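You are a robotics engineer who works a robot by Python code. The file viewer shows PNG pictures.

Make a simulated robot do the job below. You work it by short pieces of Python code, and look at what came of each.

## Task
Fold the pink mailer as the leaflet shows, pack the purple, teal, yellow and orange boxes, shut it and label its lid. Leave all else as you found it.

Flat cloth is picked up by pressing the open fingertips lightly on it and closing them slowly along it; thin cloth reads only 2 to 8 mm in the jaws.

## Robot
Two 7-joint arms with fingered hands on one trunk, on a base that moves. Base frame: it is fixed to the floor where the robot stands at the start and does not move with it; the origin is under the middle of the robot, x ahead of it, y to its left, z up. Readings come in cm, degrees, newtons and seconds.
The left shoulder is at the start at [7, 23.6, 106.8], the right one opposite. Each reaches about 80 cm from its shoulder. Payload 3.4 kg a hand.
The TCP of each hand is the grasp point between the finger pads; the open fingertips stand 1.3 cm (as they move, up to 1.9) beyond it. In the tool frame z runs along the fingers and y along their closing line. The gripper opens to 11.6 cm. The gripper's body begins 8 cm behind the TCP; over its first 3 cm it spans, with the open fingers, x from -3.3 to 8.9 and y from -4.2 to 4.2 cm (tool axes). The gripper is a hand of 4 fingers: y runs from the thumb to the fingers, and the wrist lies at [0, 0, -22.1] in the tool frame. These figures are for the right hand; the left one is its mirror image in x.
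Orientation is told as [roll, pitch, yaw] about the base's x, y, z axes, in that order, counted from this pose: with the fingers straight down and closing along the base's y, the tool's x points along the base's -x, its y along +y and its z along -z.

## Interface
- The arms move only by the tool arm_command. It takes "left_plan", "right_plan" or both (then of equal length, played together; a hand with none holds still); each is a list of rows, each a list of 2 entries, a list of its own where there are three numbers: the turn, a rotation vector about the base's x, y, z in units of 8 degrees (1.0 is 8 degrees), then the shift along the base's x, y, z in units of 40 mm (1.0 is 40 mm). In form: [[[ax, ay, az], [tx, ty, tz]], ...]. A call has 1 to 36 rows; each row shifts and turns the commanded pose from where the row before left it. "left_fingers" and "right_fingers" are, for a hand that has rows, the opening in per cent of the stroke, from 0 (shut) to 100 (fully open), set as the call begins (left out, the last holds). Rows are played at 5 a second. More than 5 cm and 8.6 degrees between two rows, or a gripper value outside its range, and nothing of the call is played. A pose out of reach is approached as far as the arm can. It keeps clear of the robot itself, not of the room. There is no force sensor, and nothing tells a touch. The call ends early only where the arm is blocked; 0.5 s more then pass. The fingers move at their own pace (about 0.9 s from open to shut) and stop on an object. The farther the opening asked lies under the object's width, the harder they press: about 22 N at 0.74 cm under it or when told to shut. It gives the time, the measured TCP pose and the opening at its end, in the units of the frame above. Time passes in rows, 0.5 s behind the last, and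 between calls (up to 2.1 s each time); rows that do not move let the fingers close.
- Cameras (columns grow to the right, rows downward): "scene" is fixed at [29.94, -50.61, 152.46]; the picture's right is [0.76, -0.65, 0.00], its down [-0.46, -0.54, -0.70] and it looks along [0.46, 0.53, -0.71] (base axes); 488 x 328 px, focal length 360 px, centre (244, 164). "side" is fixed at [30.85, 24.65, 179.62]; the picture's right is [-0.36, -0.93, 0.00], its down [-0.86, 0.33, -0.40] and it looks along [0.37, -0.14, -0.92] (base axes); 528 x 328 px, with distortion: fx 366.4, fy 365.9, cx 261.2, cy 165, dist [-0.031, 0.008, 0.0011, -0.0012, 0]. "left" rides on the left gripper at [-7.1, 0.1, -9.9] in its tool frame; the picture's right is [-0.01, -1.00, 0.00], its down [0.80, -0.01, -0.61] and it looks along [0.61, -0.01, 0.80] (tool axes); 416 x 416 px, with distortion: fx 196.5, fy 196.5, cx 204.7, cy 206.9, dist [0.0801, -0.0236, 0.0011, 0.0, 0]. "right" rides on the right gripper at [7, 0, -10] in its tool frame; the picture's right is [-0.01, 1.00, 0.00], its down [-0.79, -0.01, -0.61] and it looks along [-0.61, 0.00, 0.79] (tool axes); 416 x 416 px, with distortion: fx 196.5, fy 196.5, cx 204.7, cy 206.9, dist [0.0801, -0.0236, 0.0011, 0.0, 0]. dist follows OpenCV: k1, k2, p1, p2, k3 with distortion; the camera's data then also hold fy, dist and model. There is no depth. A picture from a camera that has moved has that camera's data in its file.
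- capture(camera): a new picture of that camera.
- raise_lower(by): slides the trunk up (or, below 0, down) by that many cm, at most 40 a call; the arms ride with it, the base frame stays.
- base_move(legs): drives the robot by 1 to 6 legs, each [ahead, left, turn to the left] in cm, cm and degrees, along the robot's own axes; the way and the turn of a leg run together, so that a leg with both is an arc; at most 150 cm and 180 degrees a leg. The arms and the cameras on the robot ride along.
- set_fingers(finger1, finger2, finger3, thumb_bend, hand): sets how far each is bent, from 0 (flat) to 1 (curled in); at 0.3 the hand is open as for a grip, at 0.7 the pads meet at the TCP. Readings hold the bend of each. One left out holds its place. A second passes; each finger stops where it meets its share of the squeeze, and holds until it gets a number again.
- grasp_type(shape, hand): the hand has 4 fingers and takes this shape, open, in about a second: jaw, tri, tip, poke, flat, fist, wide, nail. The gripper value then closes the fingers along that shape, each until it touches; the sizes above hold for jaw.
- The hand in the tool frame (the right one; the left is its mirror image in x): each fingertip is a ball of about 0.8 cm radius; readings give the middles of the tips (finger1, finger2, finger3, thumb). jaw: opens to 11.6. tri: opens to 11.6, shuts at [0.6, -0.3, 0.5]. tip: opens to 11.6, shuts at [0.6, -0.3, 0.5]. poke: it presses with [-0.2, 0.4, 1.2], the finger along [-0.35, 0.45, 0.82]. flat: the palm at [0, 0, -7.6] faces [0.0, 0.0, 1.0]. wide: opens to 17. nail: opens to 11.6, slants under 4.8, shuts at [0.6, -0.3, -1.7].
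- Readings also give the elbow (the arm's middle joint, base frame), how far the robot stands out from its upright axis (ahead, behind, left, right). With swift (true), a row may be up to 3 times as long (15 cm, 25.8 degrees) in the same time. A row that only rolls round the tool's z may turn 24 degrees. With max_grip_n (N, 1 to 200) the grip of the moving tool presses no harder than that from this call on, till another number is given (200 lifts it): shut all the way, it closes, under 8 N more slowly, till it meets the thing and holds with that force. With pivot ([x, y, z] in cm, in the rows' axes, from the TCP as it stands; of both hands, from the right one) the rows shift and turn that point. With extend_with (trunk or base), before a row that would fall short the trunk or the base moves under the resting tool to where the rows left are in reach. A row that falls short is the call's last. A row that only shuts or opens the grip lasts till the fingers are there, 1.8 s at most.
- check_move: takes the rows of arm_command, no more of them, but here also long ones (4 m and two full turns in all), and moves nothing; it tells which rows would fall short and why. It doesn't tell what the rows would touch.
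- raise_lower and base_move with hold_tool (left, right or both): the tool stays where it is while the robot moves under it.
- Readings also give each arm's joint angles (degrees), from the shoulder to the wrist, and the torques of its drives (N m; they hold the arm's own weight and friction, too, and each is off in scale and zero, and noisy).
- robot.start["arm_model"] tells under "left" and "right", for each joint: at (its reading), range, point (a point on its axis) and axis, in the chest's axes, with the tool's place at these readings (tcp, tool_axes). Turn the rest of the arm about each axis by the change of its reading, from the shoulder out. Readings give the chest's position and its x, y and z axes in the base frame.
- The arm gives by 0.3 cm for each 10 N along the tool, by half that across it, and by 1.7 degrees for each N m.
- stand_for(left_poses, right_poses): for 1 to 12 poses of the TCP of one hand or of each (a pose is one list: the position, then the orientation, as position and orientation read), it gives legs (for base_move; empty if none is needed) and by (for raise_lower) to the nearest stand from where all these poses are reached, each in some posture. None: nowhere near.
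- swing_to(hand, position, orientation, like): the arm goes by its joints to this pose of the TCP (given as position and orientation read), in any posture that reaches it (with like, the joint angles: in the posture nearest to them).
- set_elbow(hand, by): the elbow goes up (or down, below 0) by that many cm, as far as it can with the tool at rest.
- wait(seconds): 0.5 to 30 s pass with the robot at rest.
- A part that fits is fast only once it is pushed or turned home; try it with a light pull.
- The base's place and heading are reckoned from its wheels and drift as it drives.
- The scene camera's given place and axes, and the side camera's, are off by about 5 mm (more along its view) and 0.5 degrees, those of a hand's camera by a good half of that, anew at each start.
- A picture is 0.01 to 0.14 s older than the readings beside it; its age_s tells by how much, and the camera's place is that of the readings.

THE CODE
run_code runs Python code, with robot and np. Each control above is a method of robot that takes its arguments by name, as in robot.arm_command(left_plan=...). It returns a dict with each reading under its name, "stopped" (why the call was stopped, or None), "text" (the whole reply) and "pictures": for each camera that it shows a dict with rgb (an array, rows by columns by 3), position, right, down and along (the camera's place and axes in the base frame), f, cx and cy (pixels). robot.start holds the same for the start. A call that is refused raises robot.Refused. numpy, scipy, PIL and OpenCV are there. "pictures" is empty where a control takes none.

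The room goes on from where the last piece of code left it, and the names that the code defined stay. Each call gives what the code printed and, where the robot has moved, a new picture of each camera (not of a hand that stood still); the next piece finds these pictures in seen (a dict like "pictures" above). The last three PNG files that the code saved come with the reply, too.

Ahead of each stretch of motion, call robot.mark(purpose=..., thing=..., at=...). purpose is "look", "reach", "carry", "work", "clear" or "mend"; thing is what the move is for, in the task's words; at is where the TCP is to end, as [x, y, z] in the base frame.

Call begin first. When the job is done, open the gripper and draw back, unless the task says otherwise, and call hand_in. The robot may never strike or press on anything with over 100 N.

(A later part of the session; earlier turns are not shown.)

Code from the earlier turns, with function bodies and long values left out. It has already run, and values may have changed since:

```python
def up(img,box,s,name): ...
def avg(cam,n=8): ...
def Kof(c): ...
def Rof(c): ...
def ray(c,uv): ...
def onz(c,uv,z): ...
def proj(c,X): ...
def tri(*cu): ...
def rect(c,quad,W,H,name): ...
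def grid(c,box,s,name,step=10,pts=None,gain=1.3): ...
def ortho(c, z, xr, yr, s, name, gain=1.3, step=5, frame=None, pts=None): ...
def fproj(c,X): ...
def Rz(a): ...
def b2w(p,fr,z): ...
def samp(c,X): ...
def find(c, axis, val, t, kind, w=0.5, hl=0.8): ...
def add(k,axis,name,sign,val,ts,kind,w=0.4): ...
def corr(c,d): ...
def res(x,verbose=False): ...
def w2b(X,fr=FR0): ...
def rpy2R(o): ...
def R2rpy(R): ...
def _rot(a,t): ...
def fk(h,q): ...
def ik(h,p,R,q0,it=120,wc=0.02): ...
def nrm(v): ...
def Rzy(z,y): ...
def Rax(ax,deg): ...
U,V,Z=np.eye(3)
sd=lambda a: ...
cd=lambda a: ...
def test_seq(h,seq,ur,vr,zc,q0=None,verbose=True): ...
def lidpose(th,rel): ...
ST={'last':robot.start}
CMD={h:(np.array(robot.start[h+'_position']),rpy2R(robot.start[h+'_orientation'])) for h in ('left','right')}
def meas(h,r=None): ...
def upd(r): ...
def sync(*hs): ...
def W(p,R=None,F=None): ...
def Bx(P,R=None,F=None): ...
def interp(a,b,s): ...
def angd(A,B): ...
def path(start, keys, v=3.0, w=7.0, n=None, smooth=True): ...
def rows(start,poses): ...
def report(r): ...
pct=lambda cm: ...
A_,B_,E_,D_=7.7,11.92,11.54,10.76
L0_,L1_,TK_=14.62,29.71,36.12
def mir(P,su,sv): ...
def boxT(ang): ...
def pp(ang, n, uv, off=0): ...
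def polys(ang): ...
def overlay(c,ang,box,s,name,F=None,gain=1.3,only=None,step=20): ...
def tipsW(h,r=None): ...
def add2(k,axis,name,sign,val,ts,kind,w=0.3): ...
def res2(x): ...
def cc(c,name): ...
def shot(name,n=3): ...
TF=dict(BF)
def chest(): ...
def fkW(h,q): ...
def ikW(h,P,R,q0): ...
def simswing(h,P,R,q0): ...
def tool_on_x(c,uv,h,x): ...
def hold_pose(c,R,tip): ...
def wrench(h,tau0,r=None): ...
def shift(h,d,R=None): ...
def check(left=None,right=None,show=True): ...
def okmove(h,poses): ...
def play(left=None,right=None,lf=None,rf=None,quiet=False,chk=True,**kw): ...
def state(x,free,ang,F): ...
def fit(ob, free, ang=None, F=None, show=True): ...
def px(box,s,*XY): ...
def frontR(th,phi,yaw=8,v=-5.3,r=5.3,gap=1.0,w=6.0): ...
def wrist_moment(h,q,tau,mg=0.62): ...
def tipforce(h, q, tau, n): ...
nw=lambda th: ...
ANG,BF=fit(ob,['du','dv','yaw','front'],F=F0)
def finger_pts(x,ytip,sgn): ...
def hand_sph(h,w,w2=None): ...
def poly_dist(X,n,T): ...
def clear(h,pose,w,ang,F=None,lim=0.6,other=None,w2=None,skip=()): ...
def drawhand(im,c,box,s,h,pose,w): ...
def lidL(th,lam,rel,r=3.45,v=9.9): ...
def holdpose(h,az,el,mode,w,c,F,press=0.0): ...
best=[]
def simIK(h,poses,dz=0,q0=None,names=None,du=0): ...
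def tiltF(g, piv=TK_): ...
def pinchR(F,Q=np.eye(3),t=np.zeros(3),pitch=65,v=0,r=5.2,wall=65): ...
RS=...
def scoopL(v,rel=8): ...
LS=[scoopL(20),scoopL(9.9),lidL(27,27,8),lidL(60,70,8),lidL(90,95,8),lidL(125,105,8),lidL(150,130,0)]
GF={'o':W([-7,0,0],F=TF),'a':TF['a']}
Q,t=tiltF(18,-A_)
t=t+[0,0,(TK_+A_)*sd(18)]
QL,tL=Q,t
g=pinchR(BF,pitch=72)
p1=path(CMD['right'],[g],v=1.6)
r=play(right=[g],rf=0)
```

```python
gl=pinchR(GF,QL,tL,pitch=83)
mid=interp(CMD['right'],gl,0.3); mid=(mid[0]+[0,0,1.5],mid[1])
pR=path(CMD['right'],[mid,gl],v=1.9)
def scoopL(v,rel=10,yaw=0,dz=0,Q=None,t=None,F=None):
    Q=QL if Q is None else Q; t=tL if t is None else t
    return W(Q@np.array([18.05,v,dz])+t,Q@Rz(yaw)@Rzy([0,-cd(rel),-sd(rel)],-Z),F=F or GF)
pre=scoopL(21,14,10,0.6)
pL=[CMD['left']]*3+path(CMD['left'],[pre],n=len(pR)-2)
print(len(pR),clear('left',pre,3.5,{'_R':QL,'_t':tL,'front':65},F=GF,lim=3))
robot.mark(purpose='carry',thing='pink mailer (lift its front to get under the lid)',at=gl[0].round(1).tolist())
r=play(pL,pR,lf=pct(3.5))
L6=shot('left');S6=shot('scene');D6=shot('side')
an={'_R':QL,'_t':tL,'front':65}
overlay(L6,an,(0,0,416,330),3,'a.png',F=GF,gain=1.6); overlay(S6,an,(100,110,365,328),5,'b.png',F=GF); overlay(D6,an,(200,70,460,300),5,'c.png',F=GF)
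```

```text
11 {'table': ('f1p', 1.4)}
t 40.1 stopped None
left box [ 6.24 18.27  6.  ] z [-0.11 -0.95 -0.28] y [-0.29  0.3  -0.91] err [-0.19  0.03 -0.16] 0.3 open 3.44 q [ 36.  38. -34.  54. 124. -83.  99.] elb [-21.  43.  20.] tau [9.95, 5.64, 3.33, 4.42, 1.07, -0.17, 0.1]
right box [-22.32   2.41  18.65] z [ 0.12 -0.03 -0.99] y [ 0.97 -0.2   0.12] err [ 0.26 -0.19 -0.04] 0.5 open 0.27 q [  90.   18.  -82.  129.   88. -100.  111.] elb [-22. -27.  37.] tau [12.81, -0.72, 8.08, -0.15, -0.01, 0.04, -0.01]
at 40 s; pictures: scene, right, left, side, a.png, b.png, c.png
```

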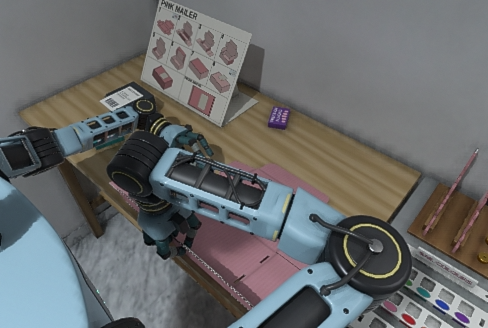

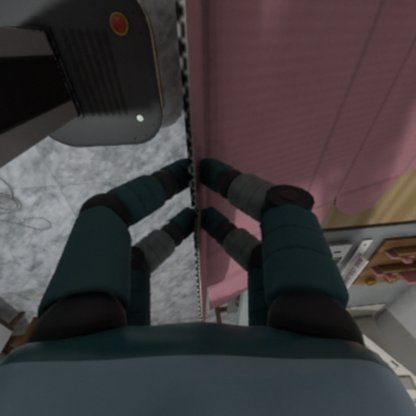

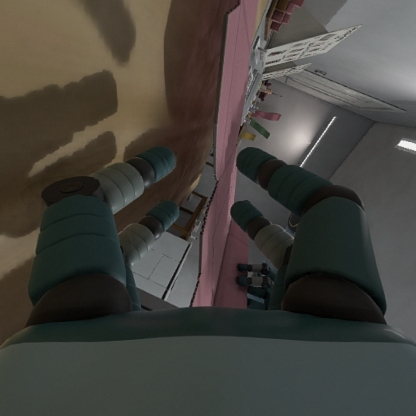

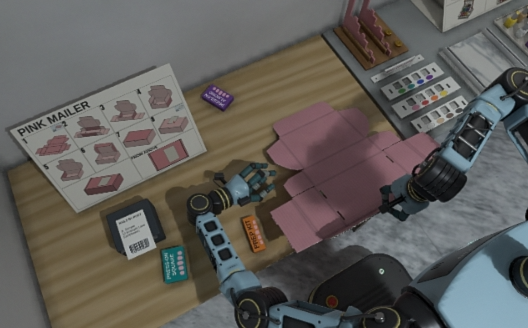

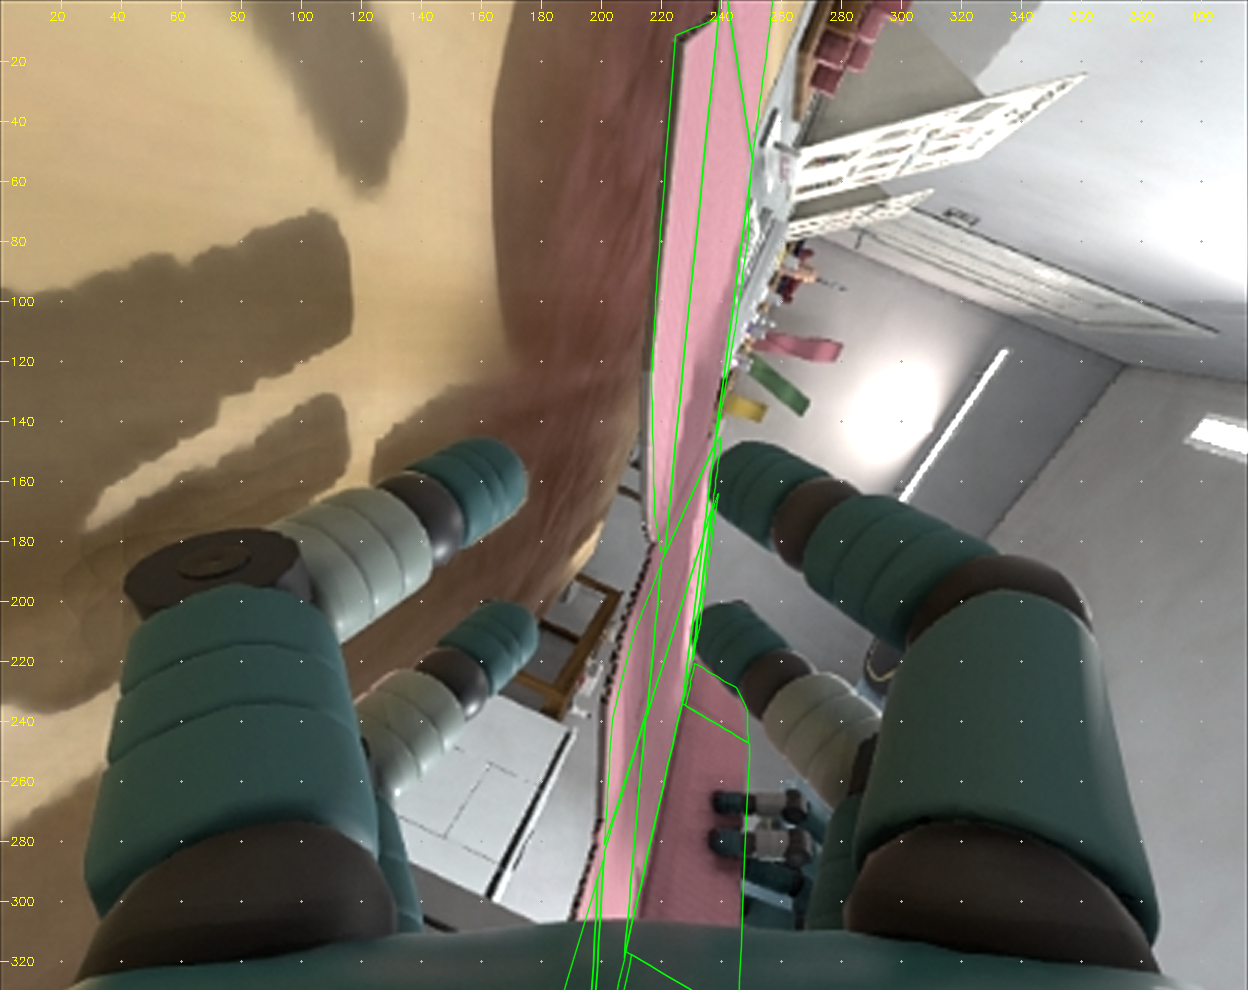

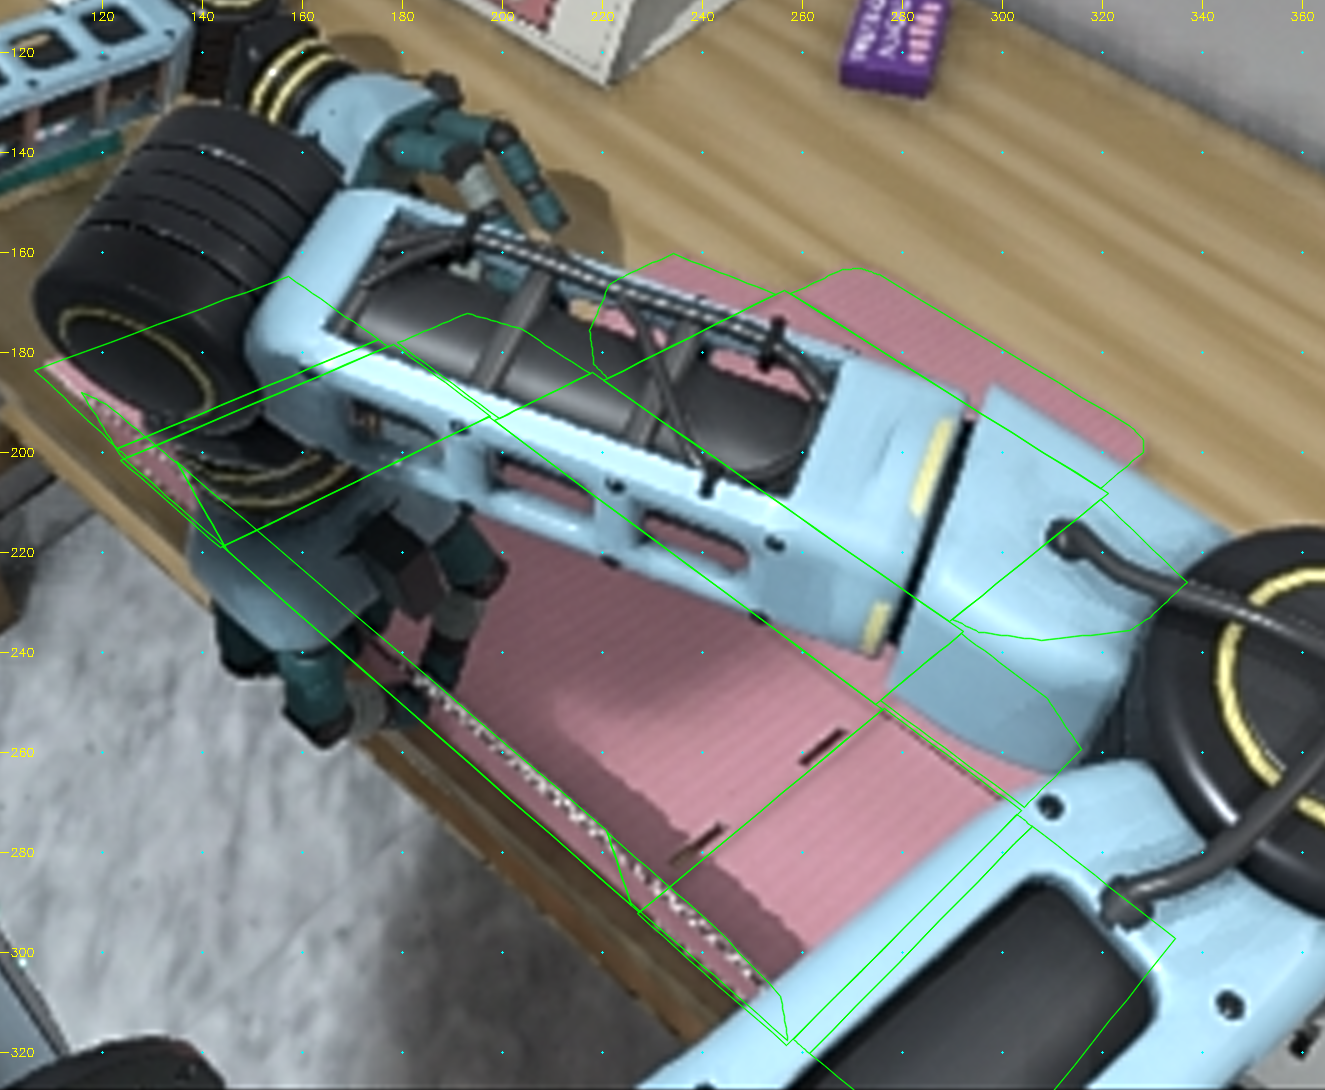

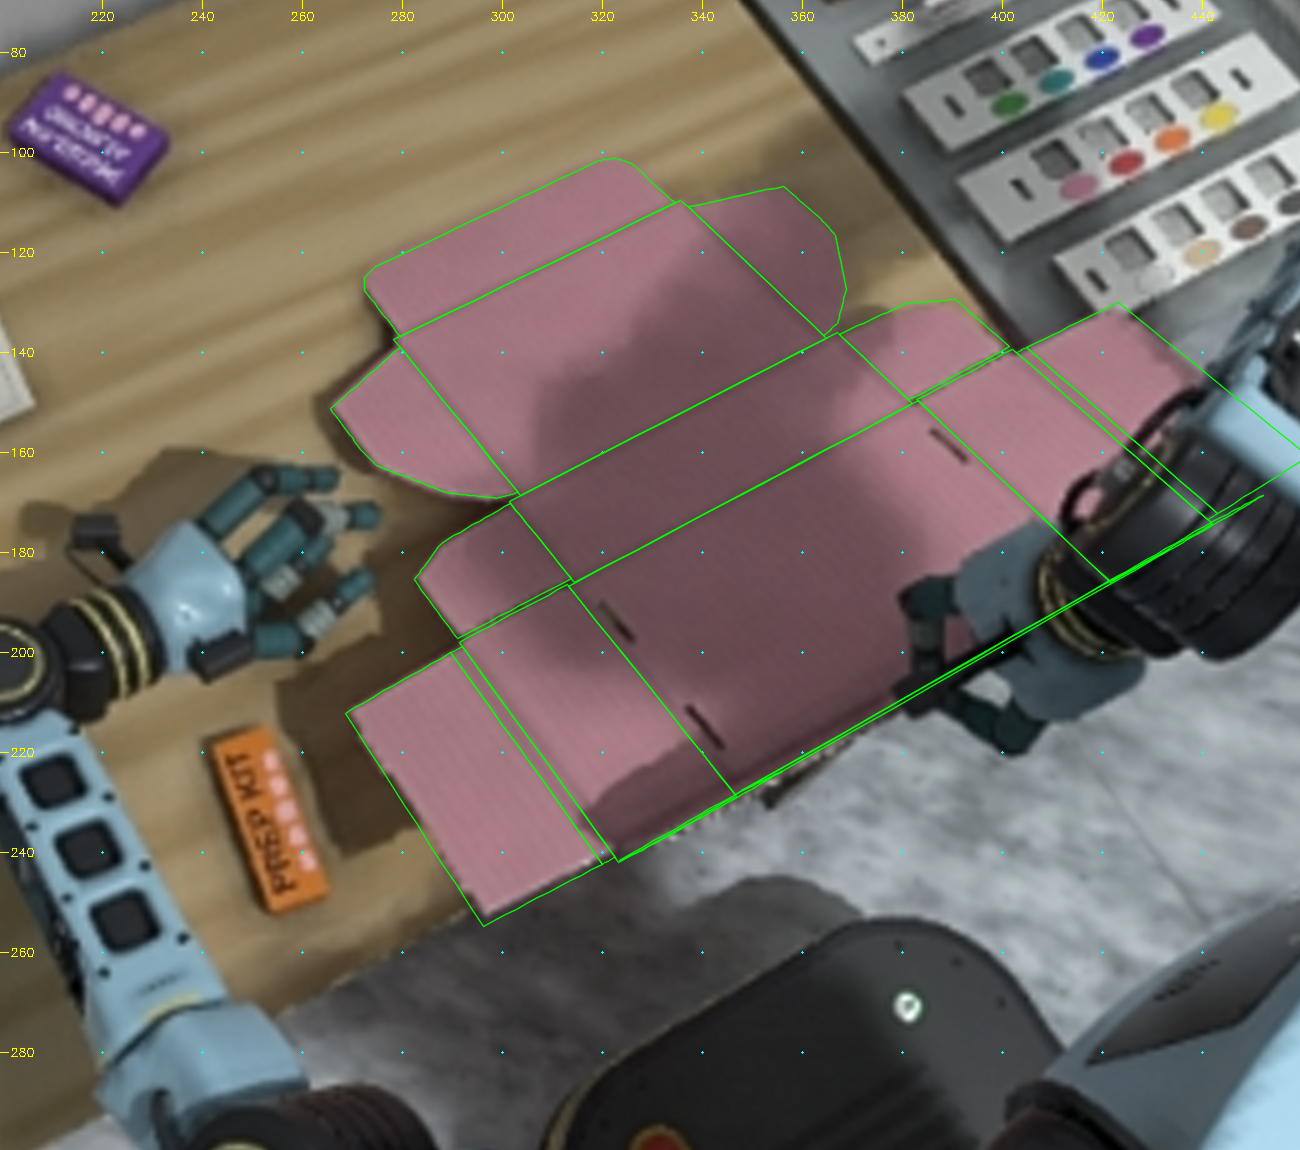

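```python
BF={'o':GF['o'].copy(),'a':GF['a']}
g=scoopL(9.7,6,0,-0.1)
pL=path(CMD['left'],[scoopL(16,10,3,0.2),g],v=2.0)
for ps in pL: print(clear('left',ps,3.5,an,lim=0.7))
robot.mark(purpose='reach',thing='lid and back wall of the pink mailer',at=g[0].round(1).tolist())
r=play(pL,quiet=True)
r=play([g],lf=0); print(r['left_fingertips'])
L6=shot('left');D6=shot('side')
overlay(L6,an,(0,0,416,330),3,'a.png',gain=1.6); overlay(D6,an,(200,70,460,300),5,'c.png')
```

```text
{}
{'table': ('f1p', 0.7)}
{'table': ('f1p', 0.4)}
{'table': ('f1p', 0.2)}
{'table': ('f1p', -0.0)}
{'earBL': ('tag', 0.1), 'table': ('f1p', -0.2)}
t 43.8 stopped None
left box [16.6   9.62  5.17] z [-0.03 -0.99 -0.09] y [-0.31  0.1  -0.95] err [-0.16 -0.08 -0.32] 0.3 open 0.03 q [ 40.  22. -35.  42. 124. -86.  92.] elb [-11.  32.  19.] tau [11.48, 1.82, 2.48, 3.68, 0.84, -0.28, 0.03]
right box [-8.12 -0.21 18.77] z [ 0.12 -0.01 -0.99] y [ 0.99 -0.    0.12] err [ 0.32 -0.21  0.08] 0.5 open 0.24 q [  90.   18.  -82.  129.   88. -100.  111.] elb [ -2. -29.  37.] tau [13.01, 0.78, 8.19, 0.15, 0.0, 0.02, 0.01]
[[-1.96, 0.58, 0.42], [1.87, 0.76, 0.36], [1.94, -0.6, 0.34], [-1.79, -0.6, 0.33]]
at 44 s; pictures: scene, left, side, a.png, c.png
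```

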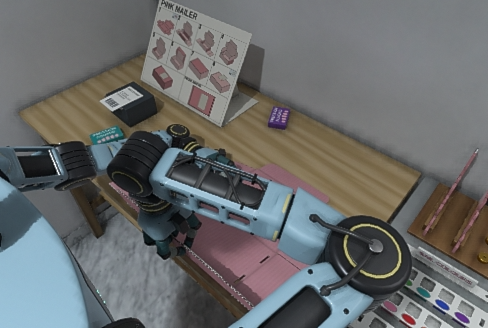

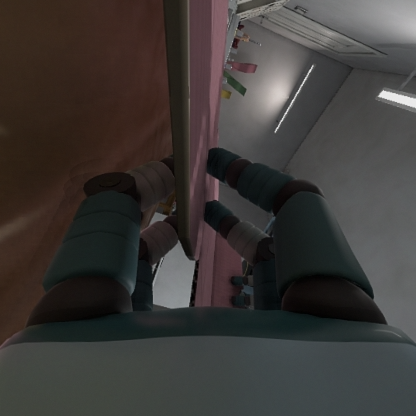

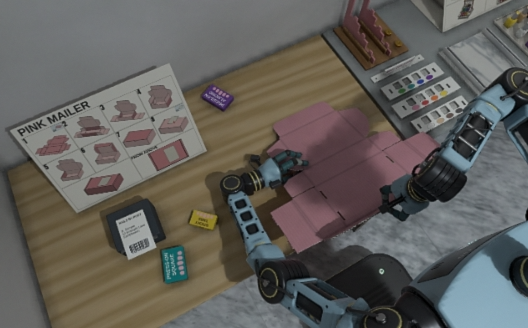

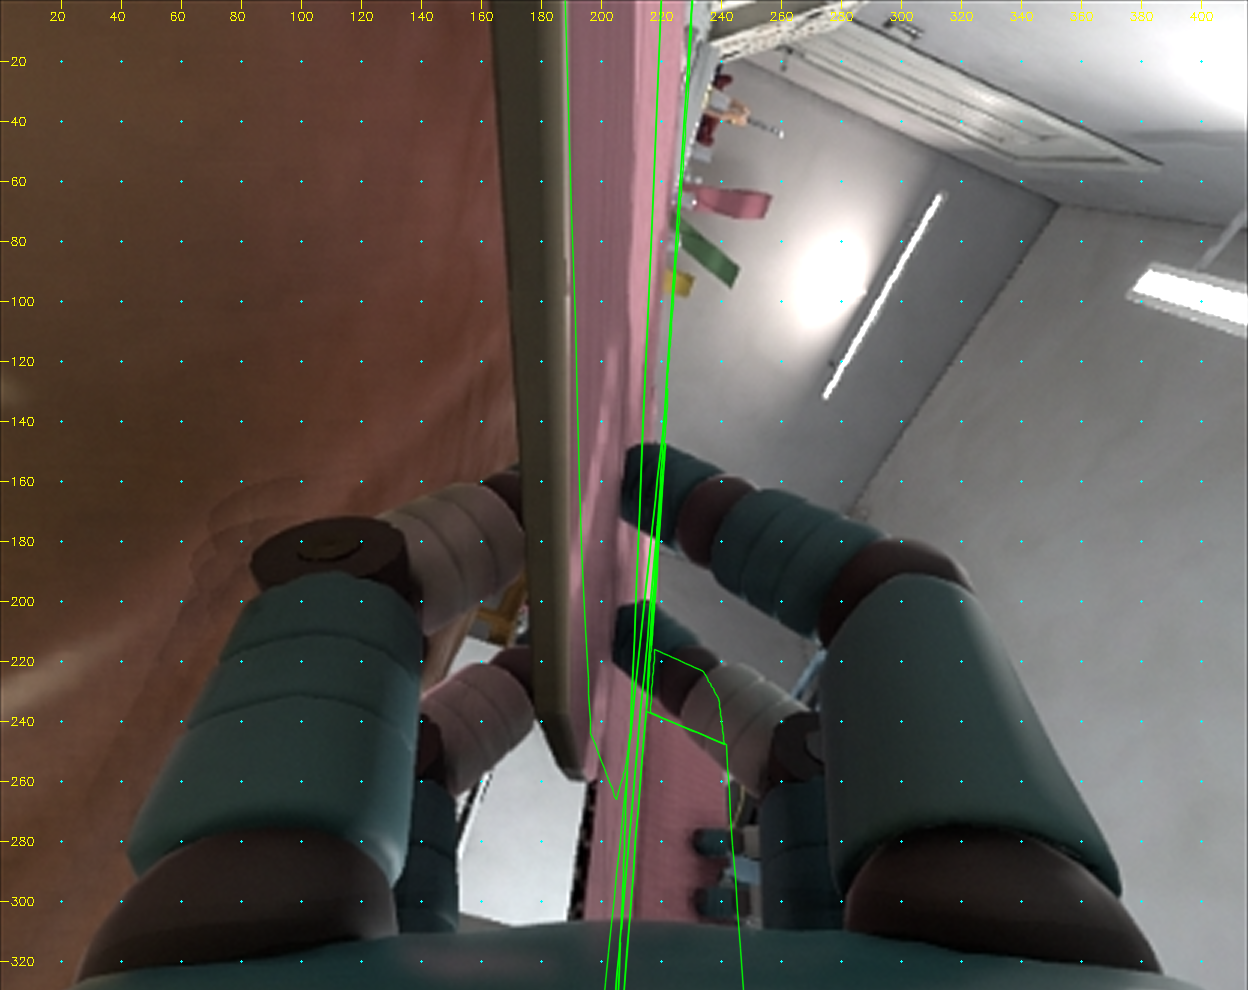

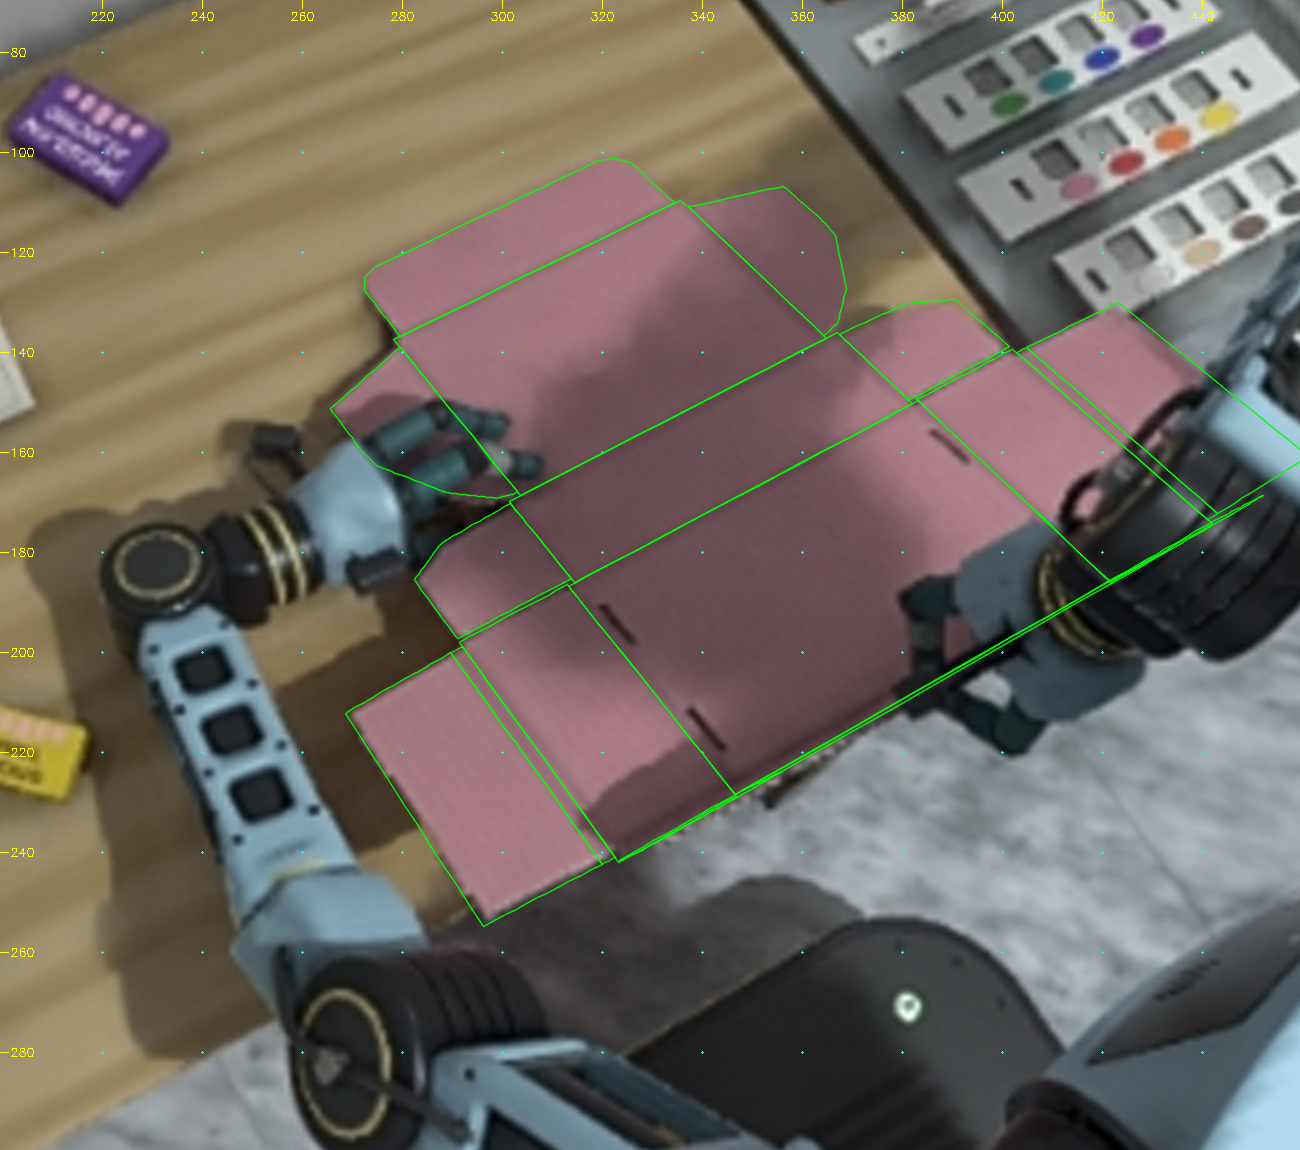

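```python
def lidL(th,lam,rel=6,r=3.43,v=9.7,F=None):
    H=np.array([A_,0,0])+Rax(V,-th)@np.array([6.92,0,0]); Q=Rax(V,-lam)
    return W(H+Q@np.array([r,v,-0.05]),Q@Rzy([0,-cd(rel),-sd(rel)],-Z),F=F or BF)
pL=[];pR=[]
for s in np.linspace(0,1,9)[1:]:
    fc=np.array([-7.7-0.25*s-1.0*4*s*(1-s),0,13.54*(1-s)-0.3*s]); tl_=18-27*s
    pR.append(W(fc+Rax(V,65+tl_+8*s)@np.array([-5.2,0,-0.1]),Rax(V,83-7*s)@Rzy(U,Z)))
    pL.append(W([16.8-0.3*s,9.7,5.5+.15*s],Rax(V,18-40*s)@Rzy([0,-cd(6),-sd(6)],-Z)))
print(Bx(CMD['right'][0]),Bx(pR[0][0]),Bx(pR[-1][0]),Bx(CMD['left'][0]))
robot.mark(purpose='carry',thing='pink mailer (set its front down)',at=pR[-1][0].round(1).tolist())
r=play(pL,pR)
hp=holdpose('right',20,55,0,0,(-1,3.5),BF,press=0.55)
k1=W([-11.3,0.2,9.0],Rax(V,76)@Rzy(U,Z)); k2=W([-6,2,8.6],interp(k1,hp,.4)[1].T@np.eye(3) if 0 else Bx(*interp(k1,hp,.4))[1])
p1=path(CMD['right'],[CMD['right'],k1],v=1.5); 
an={'front':60,'back':10,'lid':12,'_R':Rax(V,-8.5),'_t':np.array([-.2,0,0.65])}
print([clear('right',ps,2.5,an) for ps in p1])
robot.mark(purpose='reach',thing='base panel of the pink mailer (hold it down)',at=hp[0].round(1).tolist())
r=play(right=[CMD['right']]+p1,rf=pct(2.5))
S6=shot('scene');D6=shot('side');R6=shot('right')
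overlay(S6,an,(100,110,365,328),5,'b.png'); overlay(D6,an,(200,70,460,300),5,'c.png'); overlay(R6,an,(0,0,416,330),3,'a.png',gain=1.6)
```

```text
[-8.43  0.   18.69] [-9.11  0.   16.92] [-10.32  -0.     4.33] [16.76  9.7   5.49]
t 45.9 stopped None
left box [16.2   9.51  5.63] z [ 0.03 -0.99 -0.1 ] y [ 0.37  0.1  -0.92] err [-0.3  -0.19 -0.02] 0.3 open 0.02 q [ 33.  24. -31.  53. 123. -80.  56.] elb [-14.  33.  17.] tau [10.23, 2.07, 2.98, 4.67, 1.27, -0.16, -0.13]
right box [-10.16  -0.12   4.42] z [ 0.24 -0.   -0.97] y [ 0.97 -0.01  0.24] err [ 0.16 -0.12  0.09] 0.5 open 0.27 q [  80.   14. -107.  131.   57.  -90.  122.] elb [ -3. -27.  31.] tau [11.35, -1.6, 7.17, 1.51, -0.05, 0.05, 0.05]
[{'front': ('thT', -0.0)}, {'front': ('thT', -0.4)}, {'front': ('thT', 0.3)}, {}]
t 48.2 stopped None
left box [16.2   9.5   5.64] z [ 0.04 -1.   -0.09] y [ 0.37  0.1  -0.92] err [-0.3  -0.2  -0.01] 0.4 open 0.02 q [ 33.  24. -31.  54. 123. -80.  56.] elb [-14.  34.  17.] tau [9.97, 2.97, 2.82, 4.45, 0.88, -0.27, -0.11]
right box [-11.03   0.19   8.95] z [ 0.24 -0.   -0.97] y [ 0.97 -0.01  0.24] err [ 0.27 -0.01 -0.05] 0.5 open 2.51 q [  84.   13. -100.  134.   65.  -94.  124.] elb [ -3. -27.  33.] tau [12.79, -1.19, 7.59, 0.96, -0.07, -0.08, -0.02]
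at 48 s; pictures: scene, right, left, side, b.png, c.png, a.png
```

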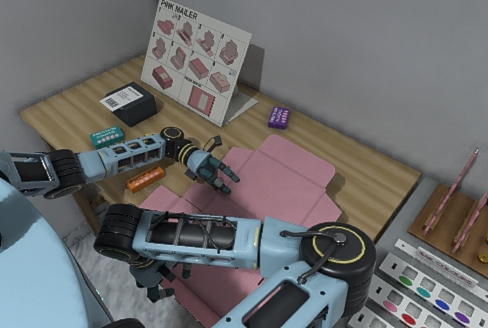

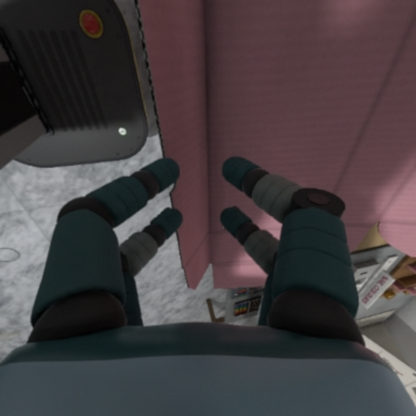

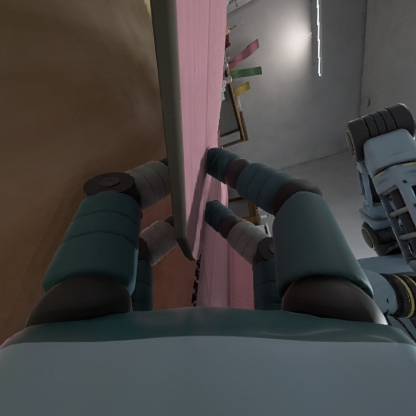

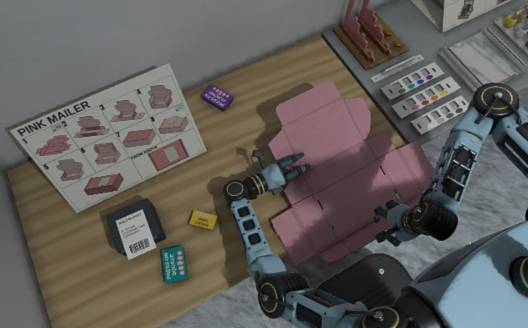

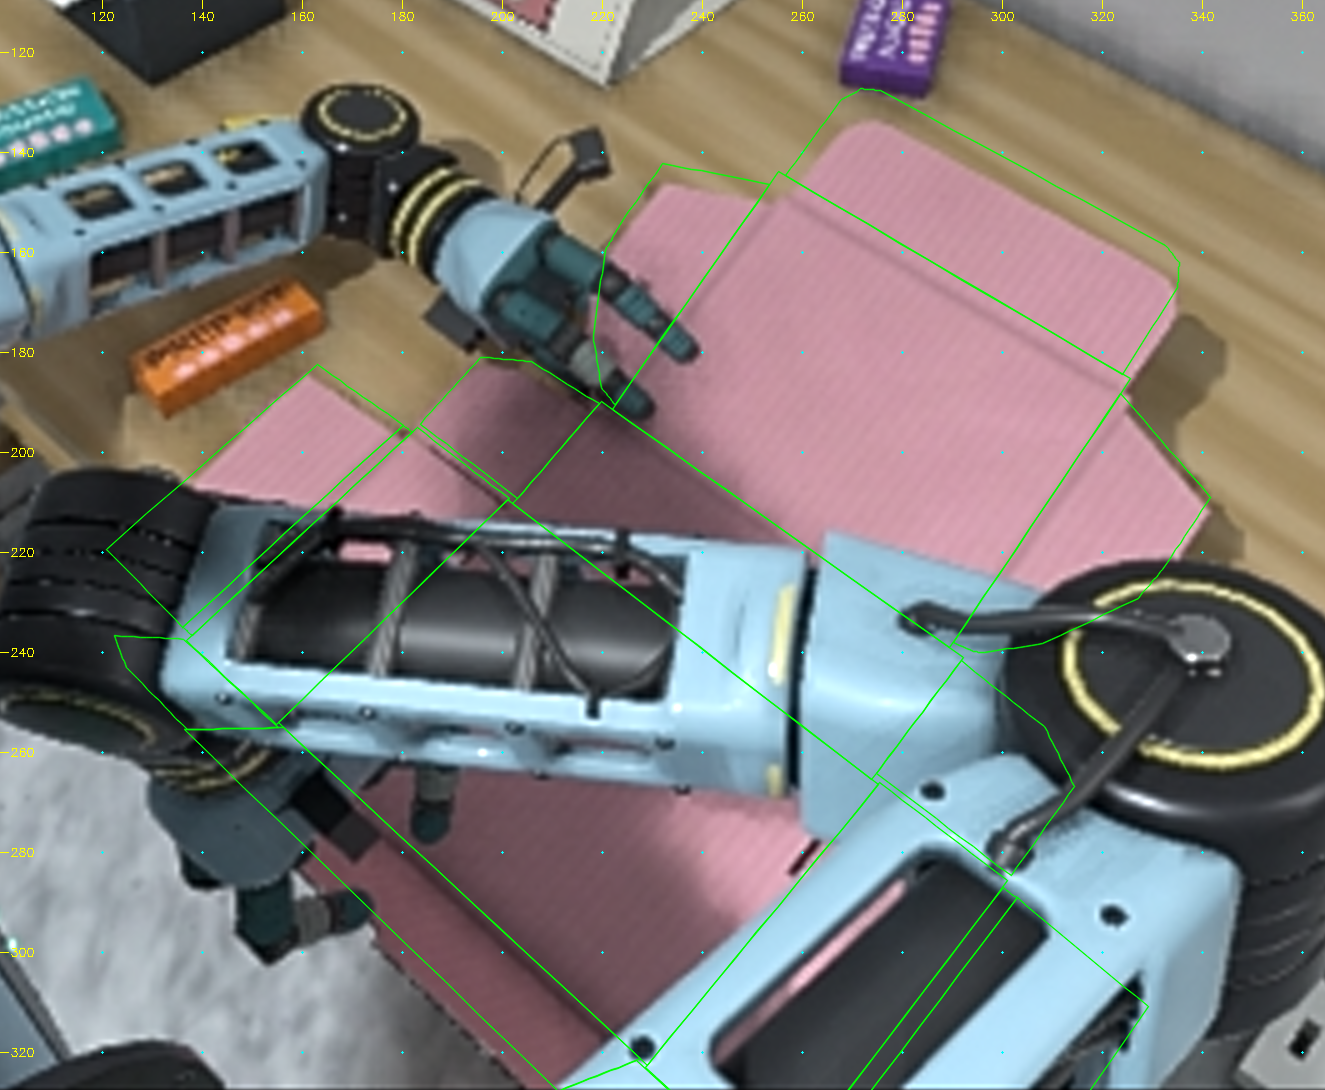

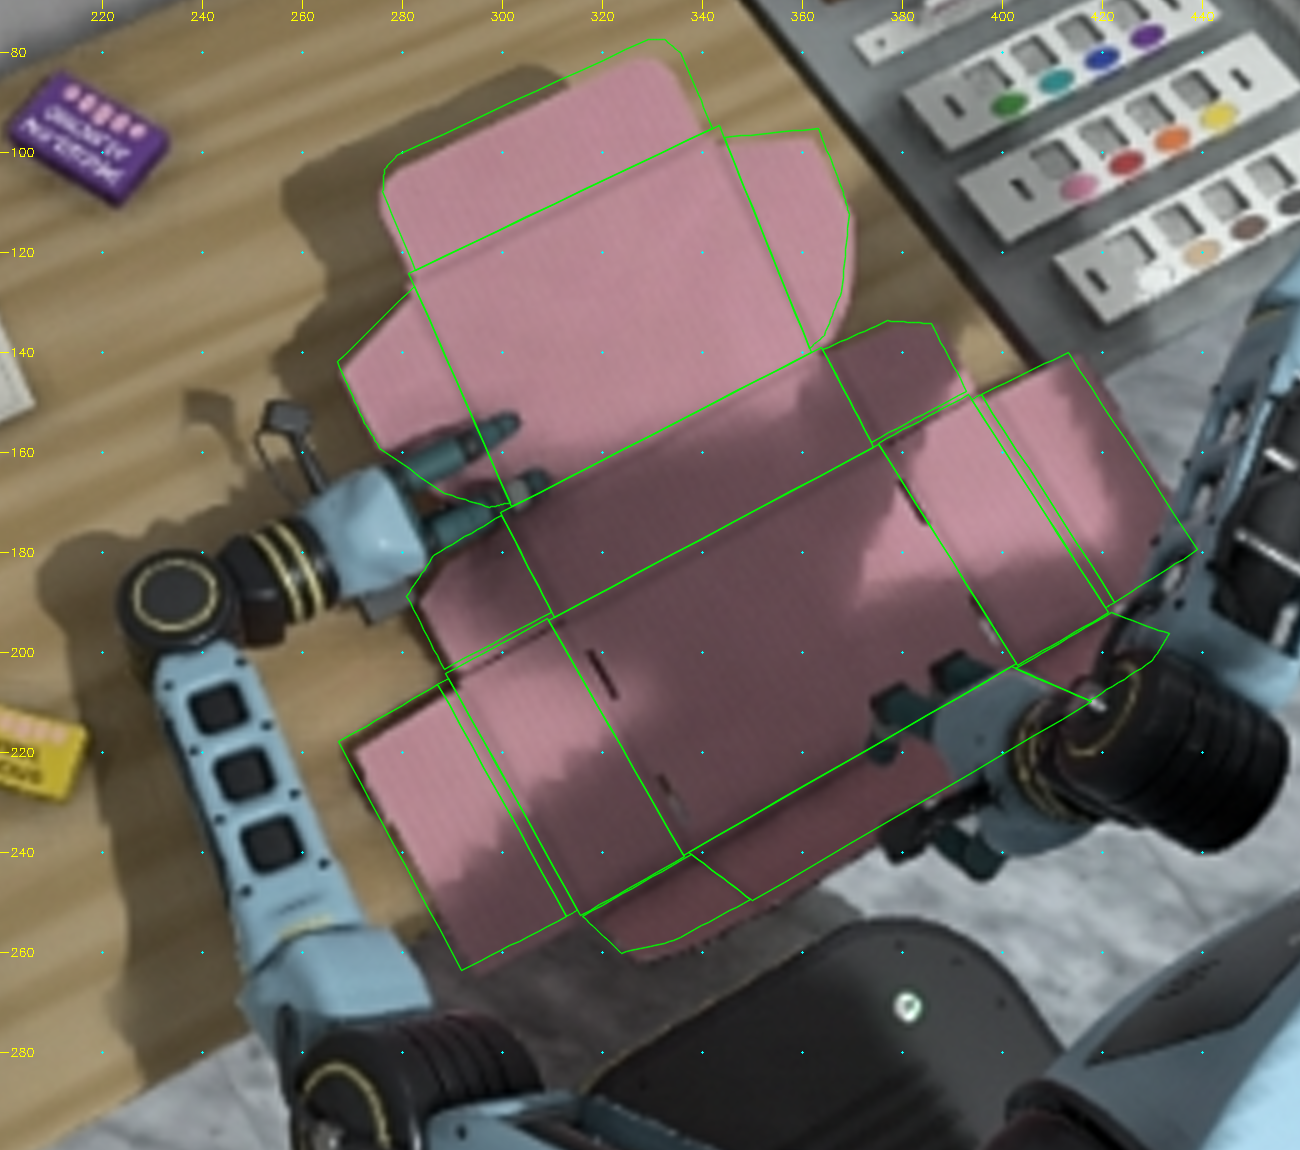

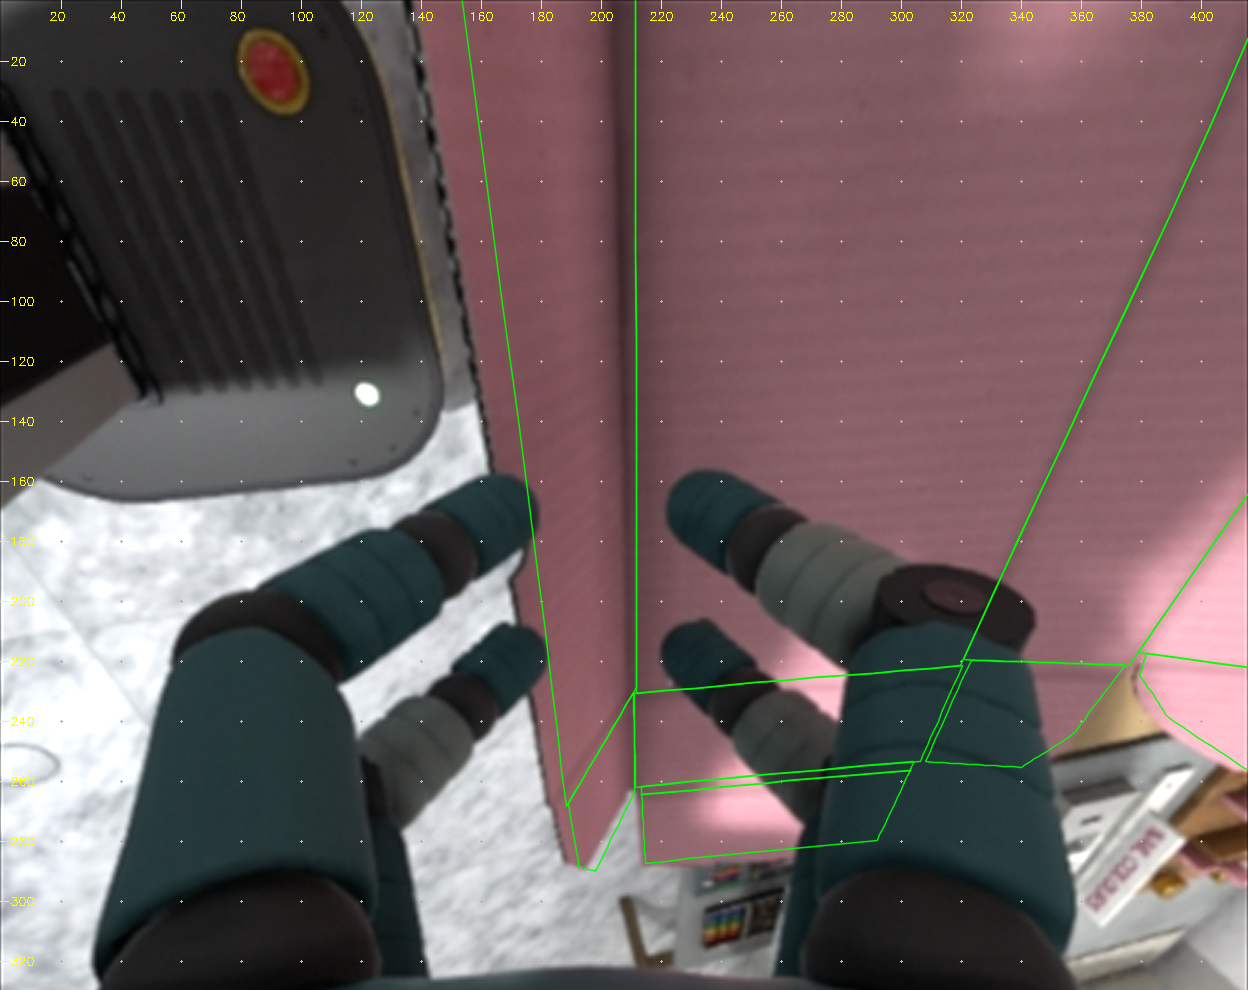

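```python
pR=path(CMD['right'],[k2+(2.2,),(hp[0]+[0,0,1.8],hp[1],2.0),hp+(0.9,)],w=6)
pL=path(CMD['left'],[lidL(33,36)],n=len(pR))
print(len(pR),[clear('right',ps,0.5,an) for ps in pR])
r=play(pL,pR,rf=0); print(Bx(tipsW('right')),r['right_fingertips'],r['left_fingertips'])
an={'front':60,'back':33,'lid':3}
S6=shot('scene');D6=shot('side');R6=shot('right')
overlay(S6,an,(100,110,365,328),5,'b.png'); overlay(D6,an,(200,70,460,300),5,'c.png'); overlay(R6,an,(0,0,416,330),3,'a.png',gain=1.6)
```

```text
9 [{}, {}, {}, {}, {}, {}, {'base': ('f3n', 0.3)}, {'base': ('f3T', -0.3), 'table': ('f3n', 0.3)}, {'base': ('thT', -0.8), 'table': ('f3T', -0.2)}]
t 50.5 stopped None
left box [15.95  9.64  5.75] z [ 0.06 -0.99 -0.08] y [ 0.58  0.1  -0.81] err [-0.36 -0.06  0.  ] 0.5 open 0.02 q [ 31.  24. -28.  56. 122. -79.  44.] elb [-15.  34.  16.] tau [11.97, 2.37, 3.4, 5.01, 1.51, 0.01, -0.21]
right box [-0.72  3.55  1.98] z [ 0.55  0.19 -0.81] y [0.77 0.27 0.58] err [-0.06 -0.08  0.5 ] 0.8 open 0.01 q [  83.   13. -118.  123.   30.  -78.  108.] elb [ -3. -27.  32.] tau [10.04, -0.53, 3.76, 0.61, 0.43, 0.26, 0.06]
[[-0.6   5.6   1.91]
 [ 0.64  2.06  2.1 ]
 [-0.12  1.69  1.5 ]
 [-1.44  5.16  1.41]] [[1.9, 0.61, 0.51], [-1.86, 0.7, 0.36], [-1.95, -0.33, 0.36], [1.76, -0.44, 0.37]] [[-1.97, 0.73, 0.39], [1.89, 0.6, 0.37], [1.87, -0.56, 0.49], [-1.79, -0.6, 0.33]]
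at 51 s; pictures: scene, right, left, side, b.png, c.png, a.png
```

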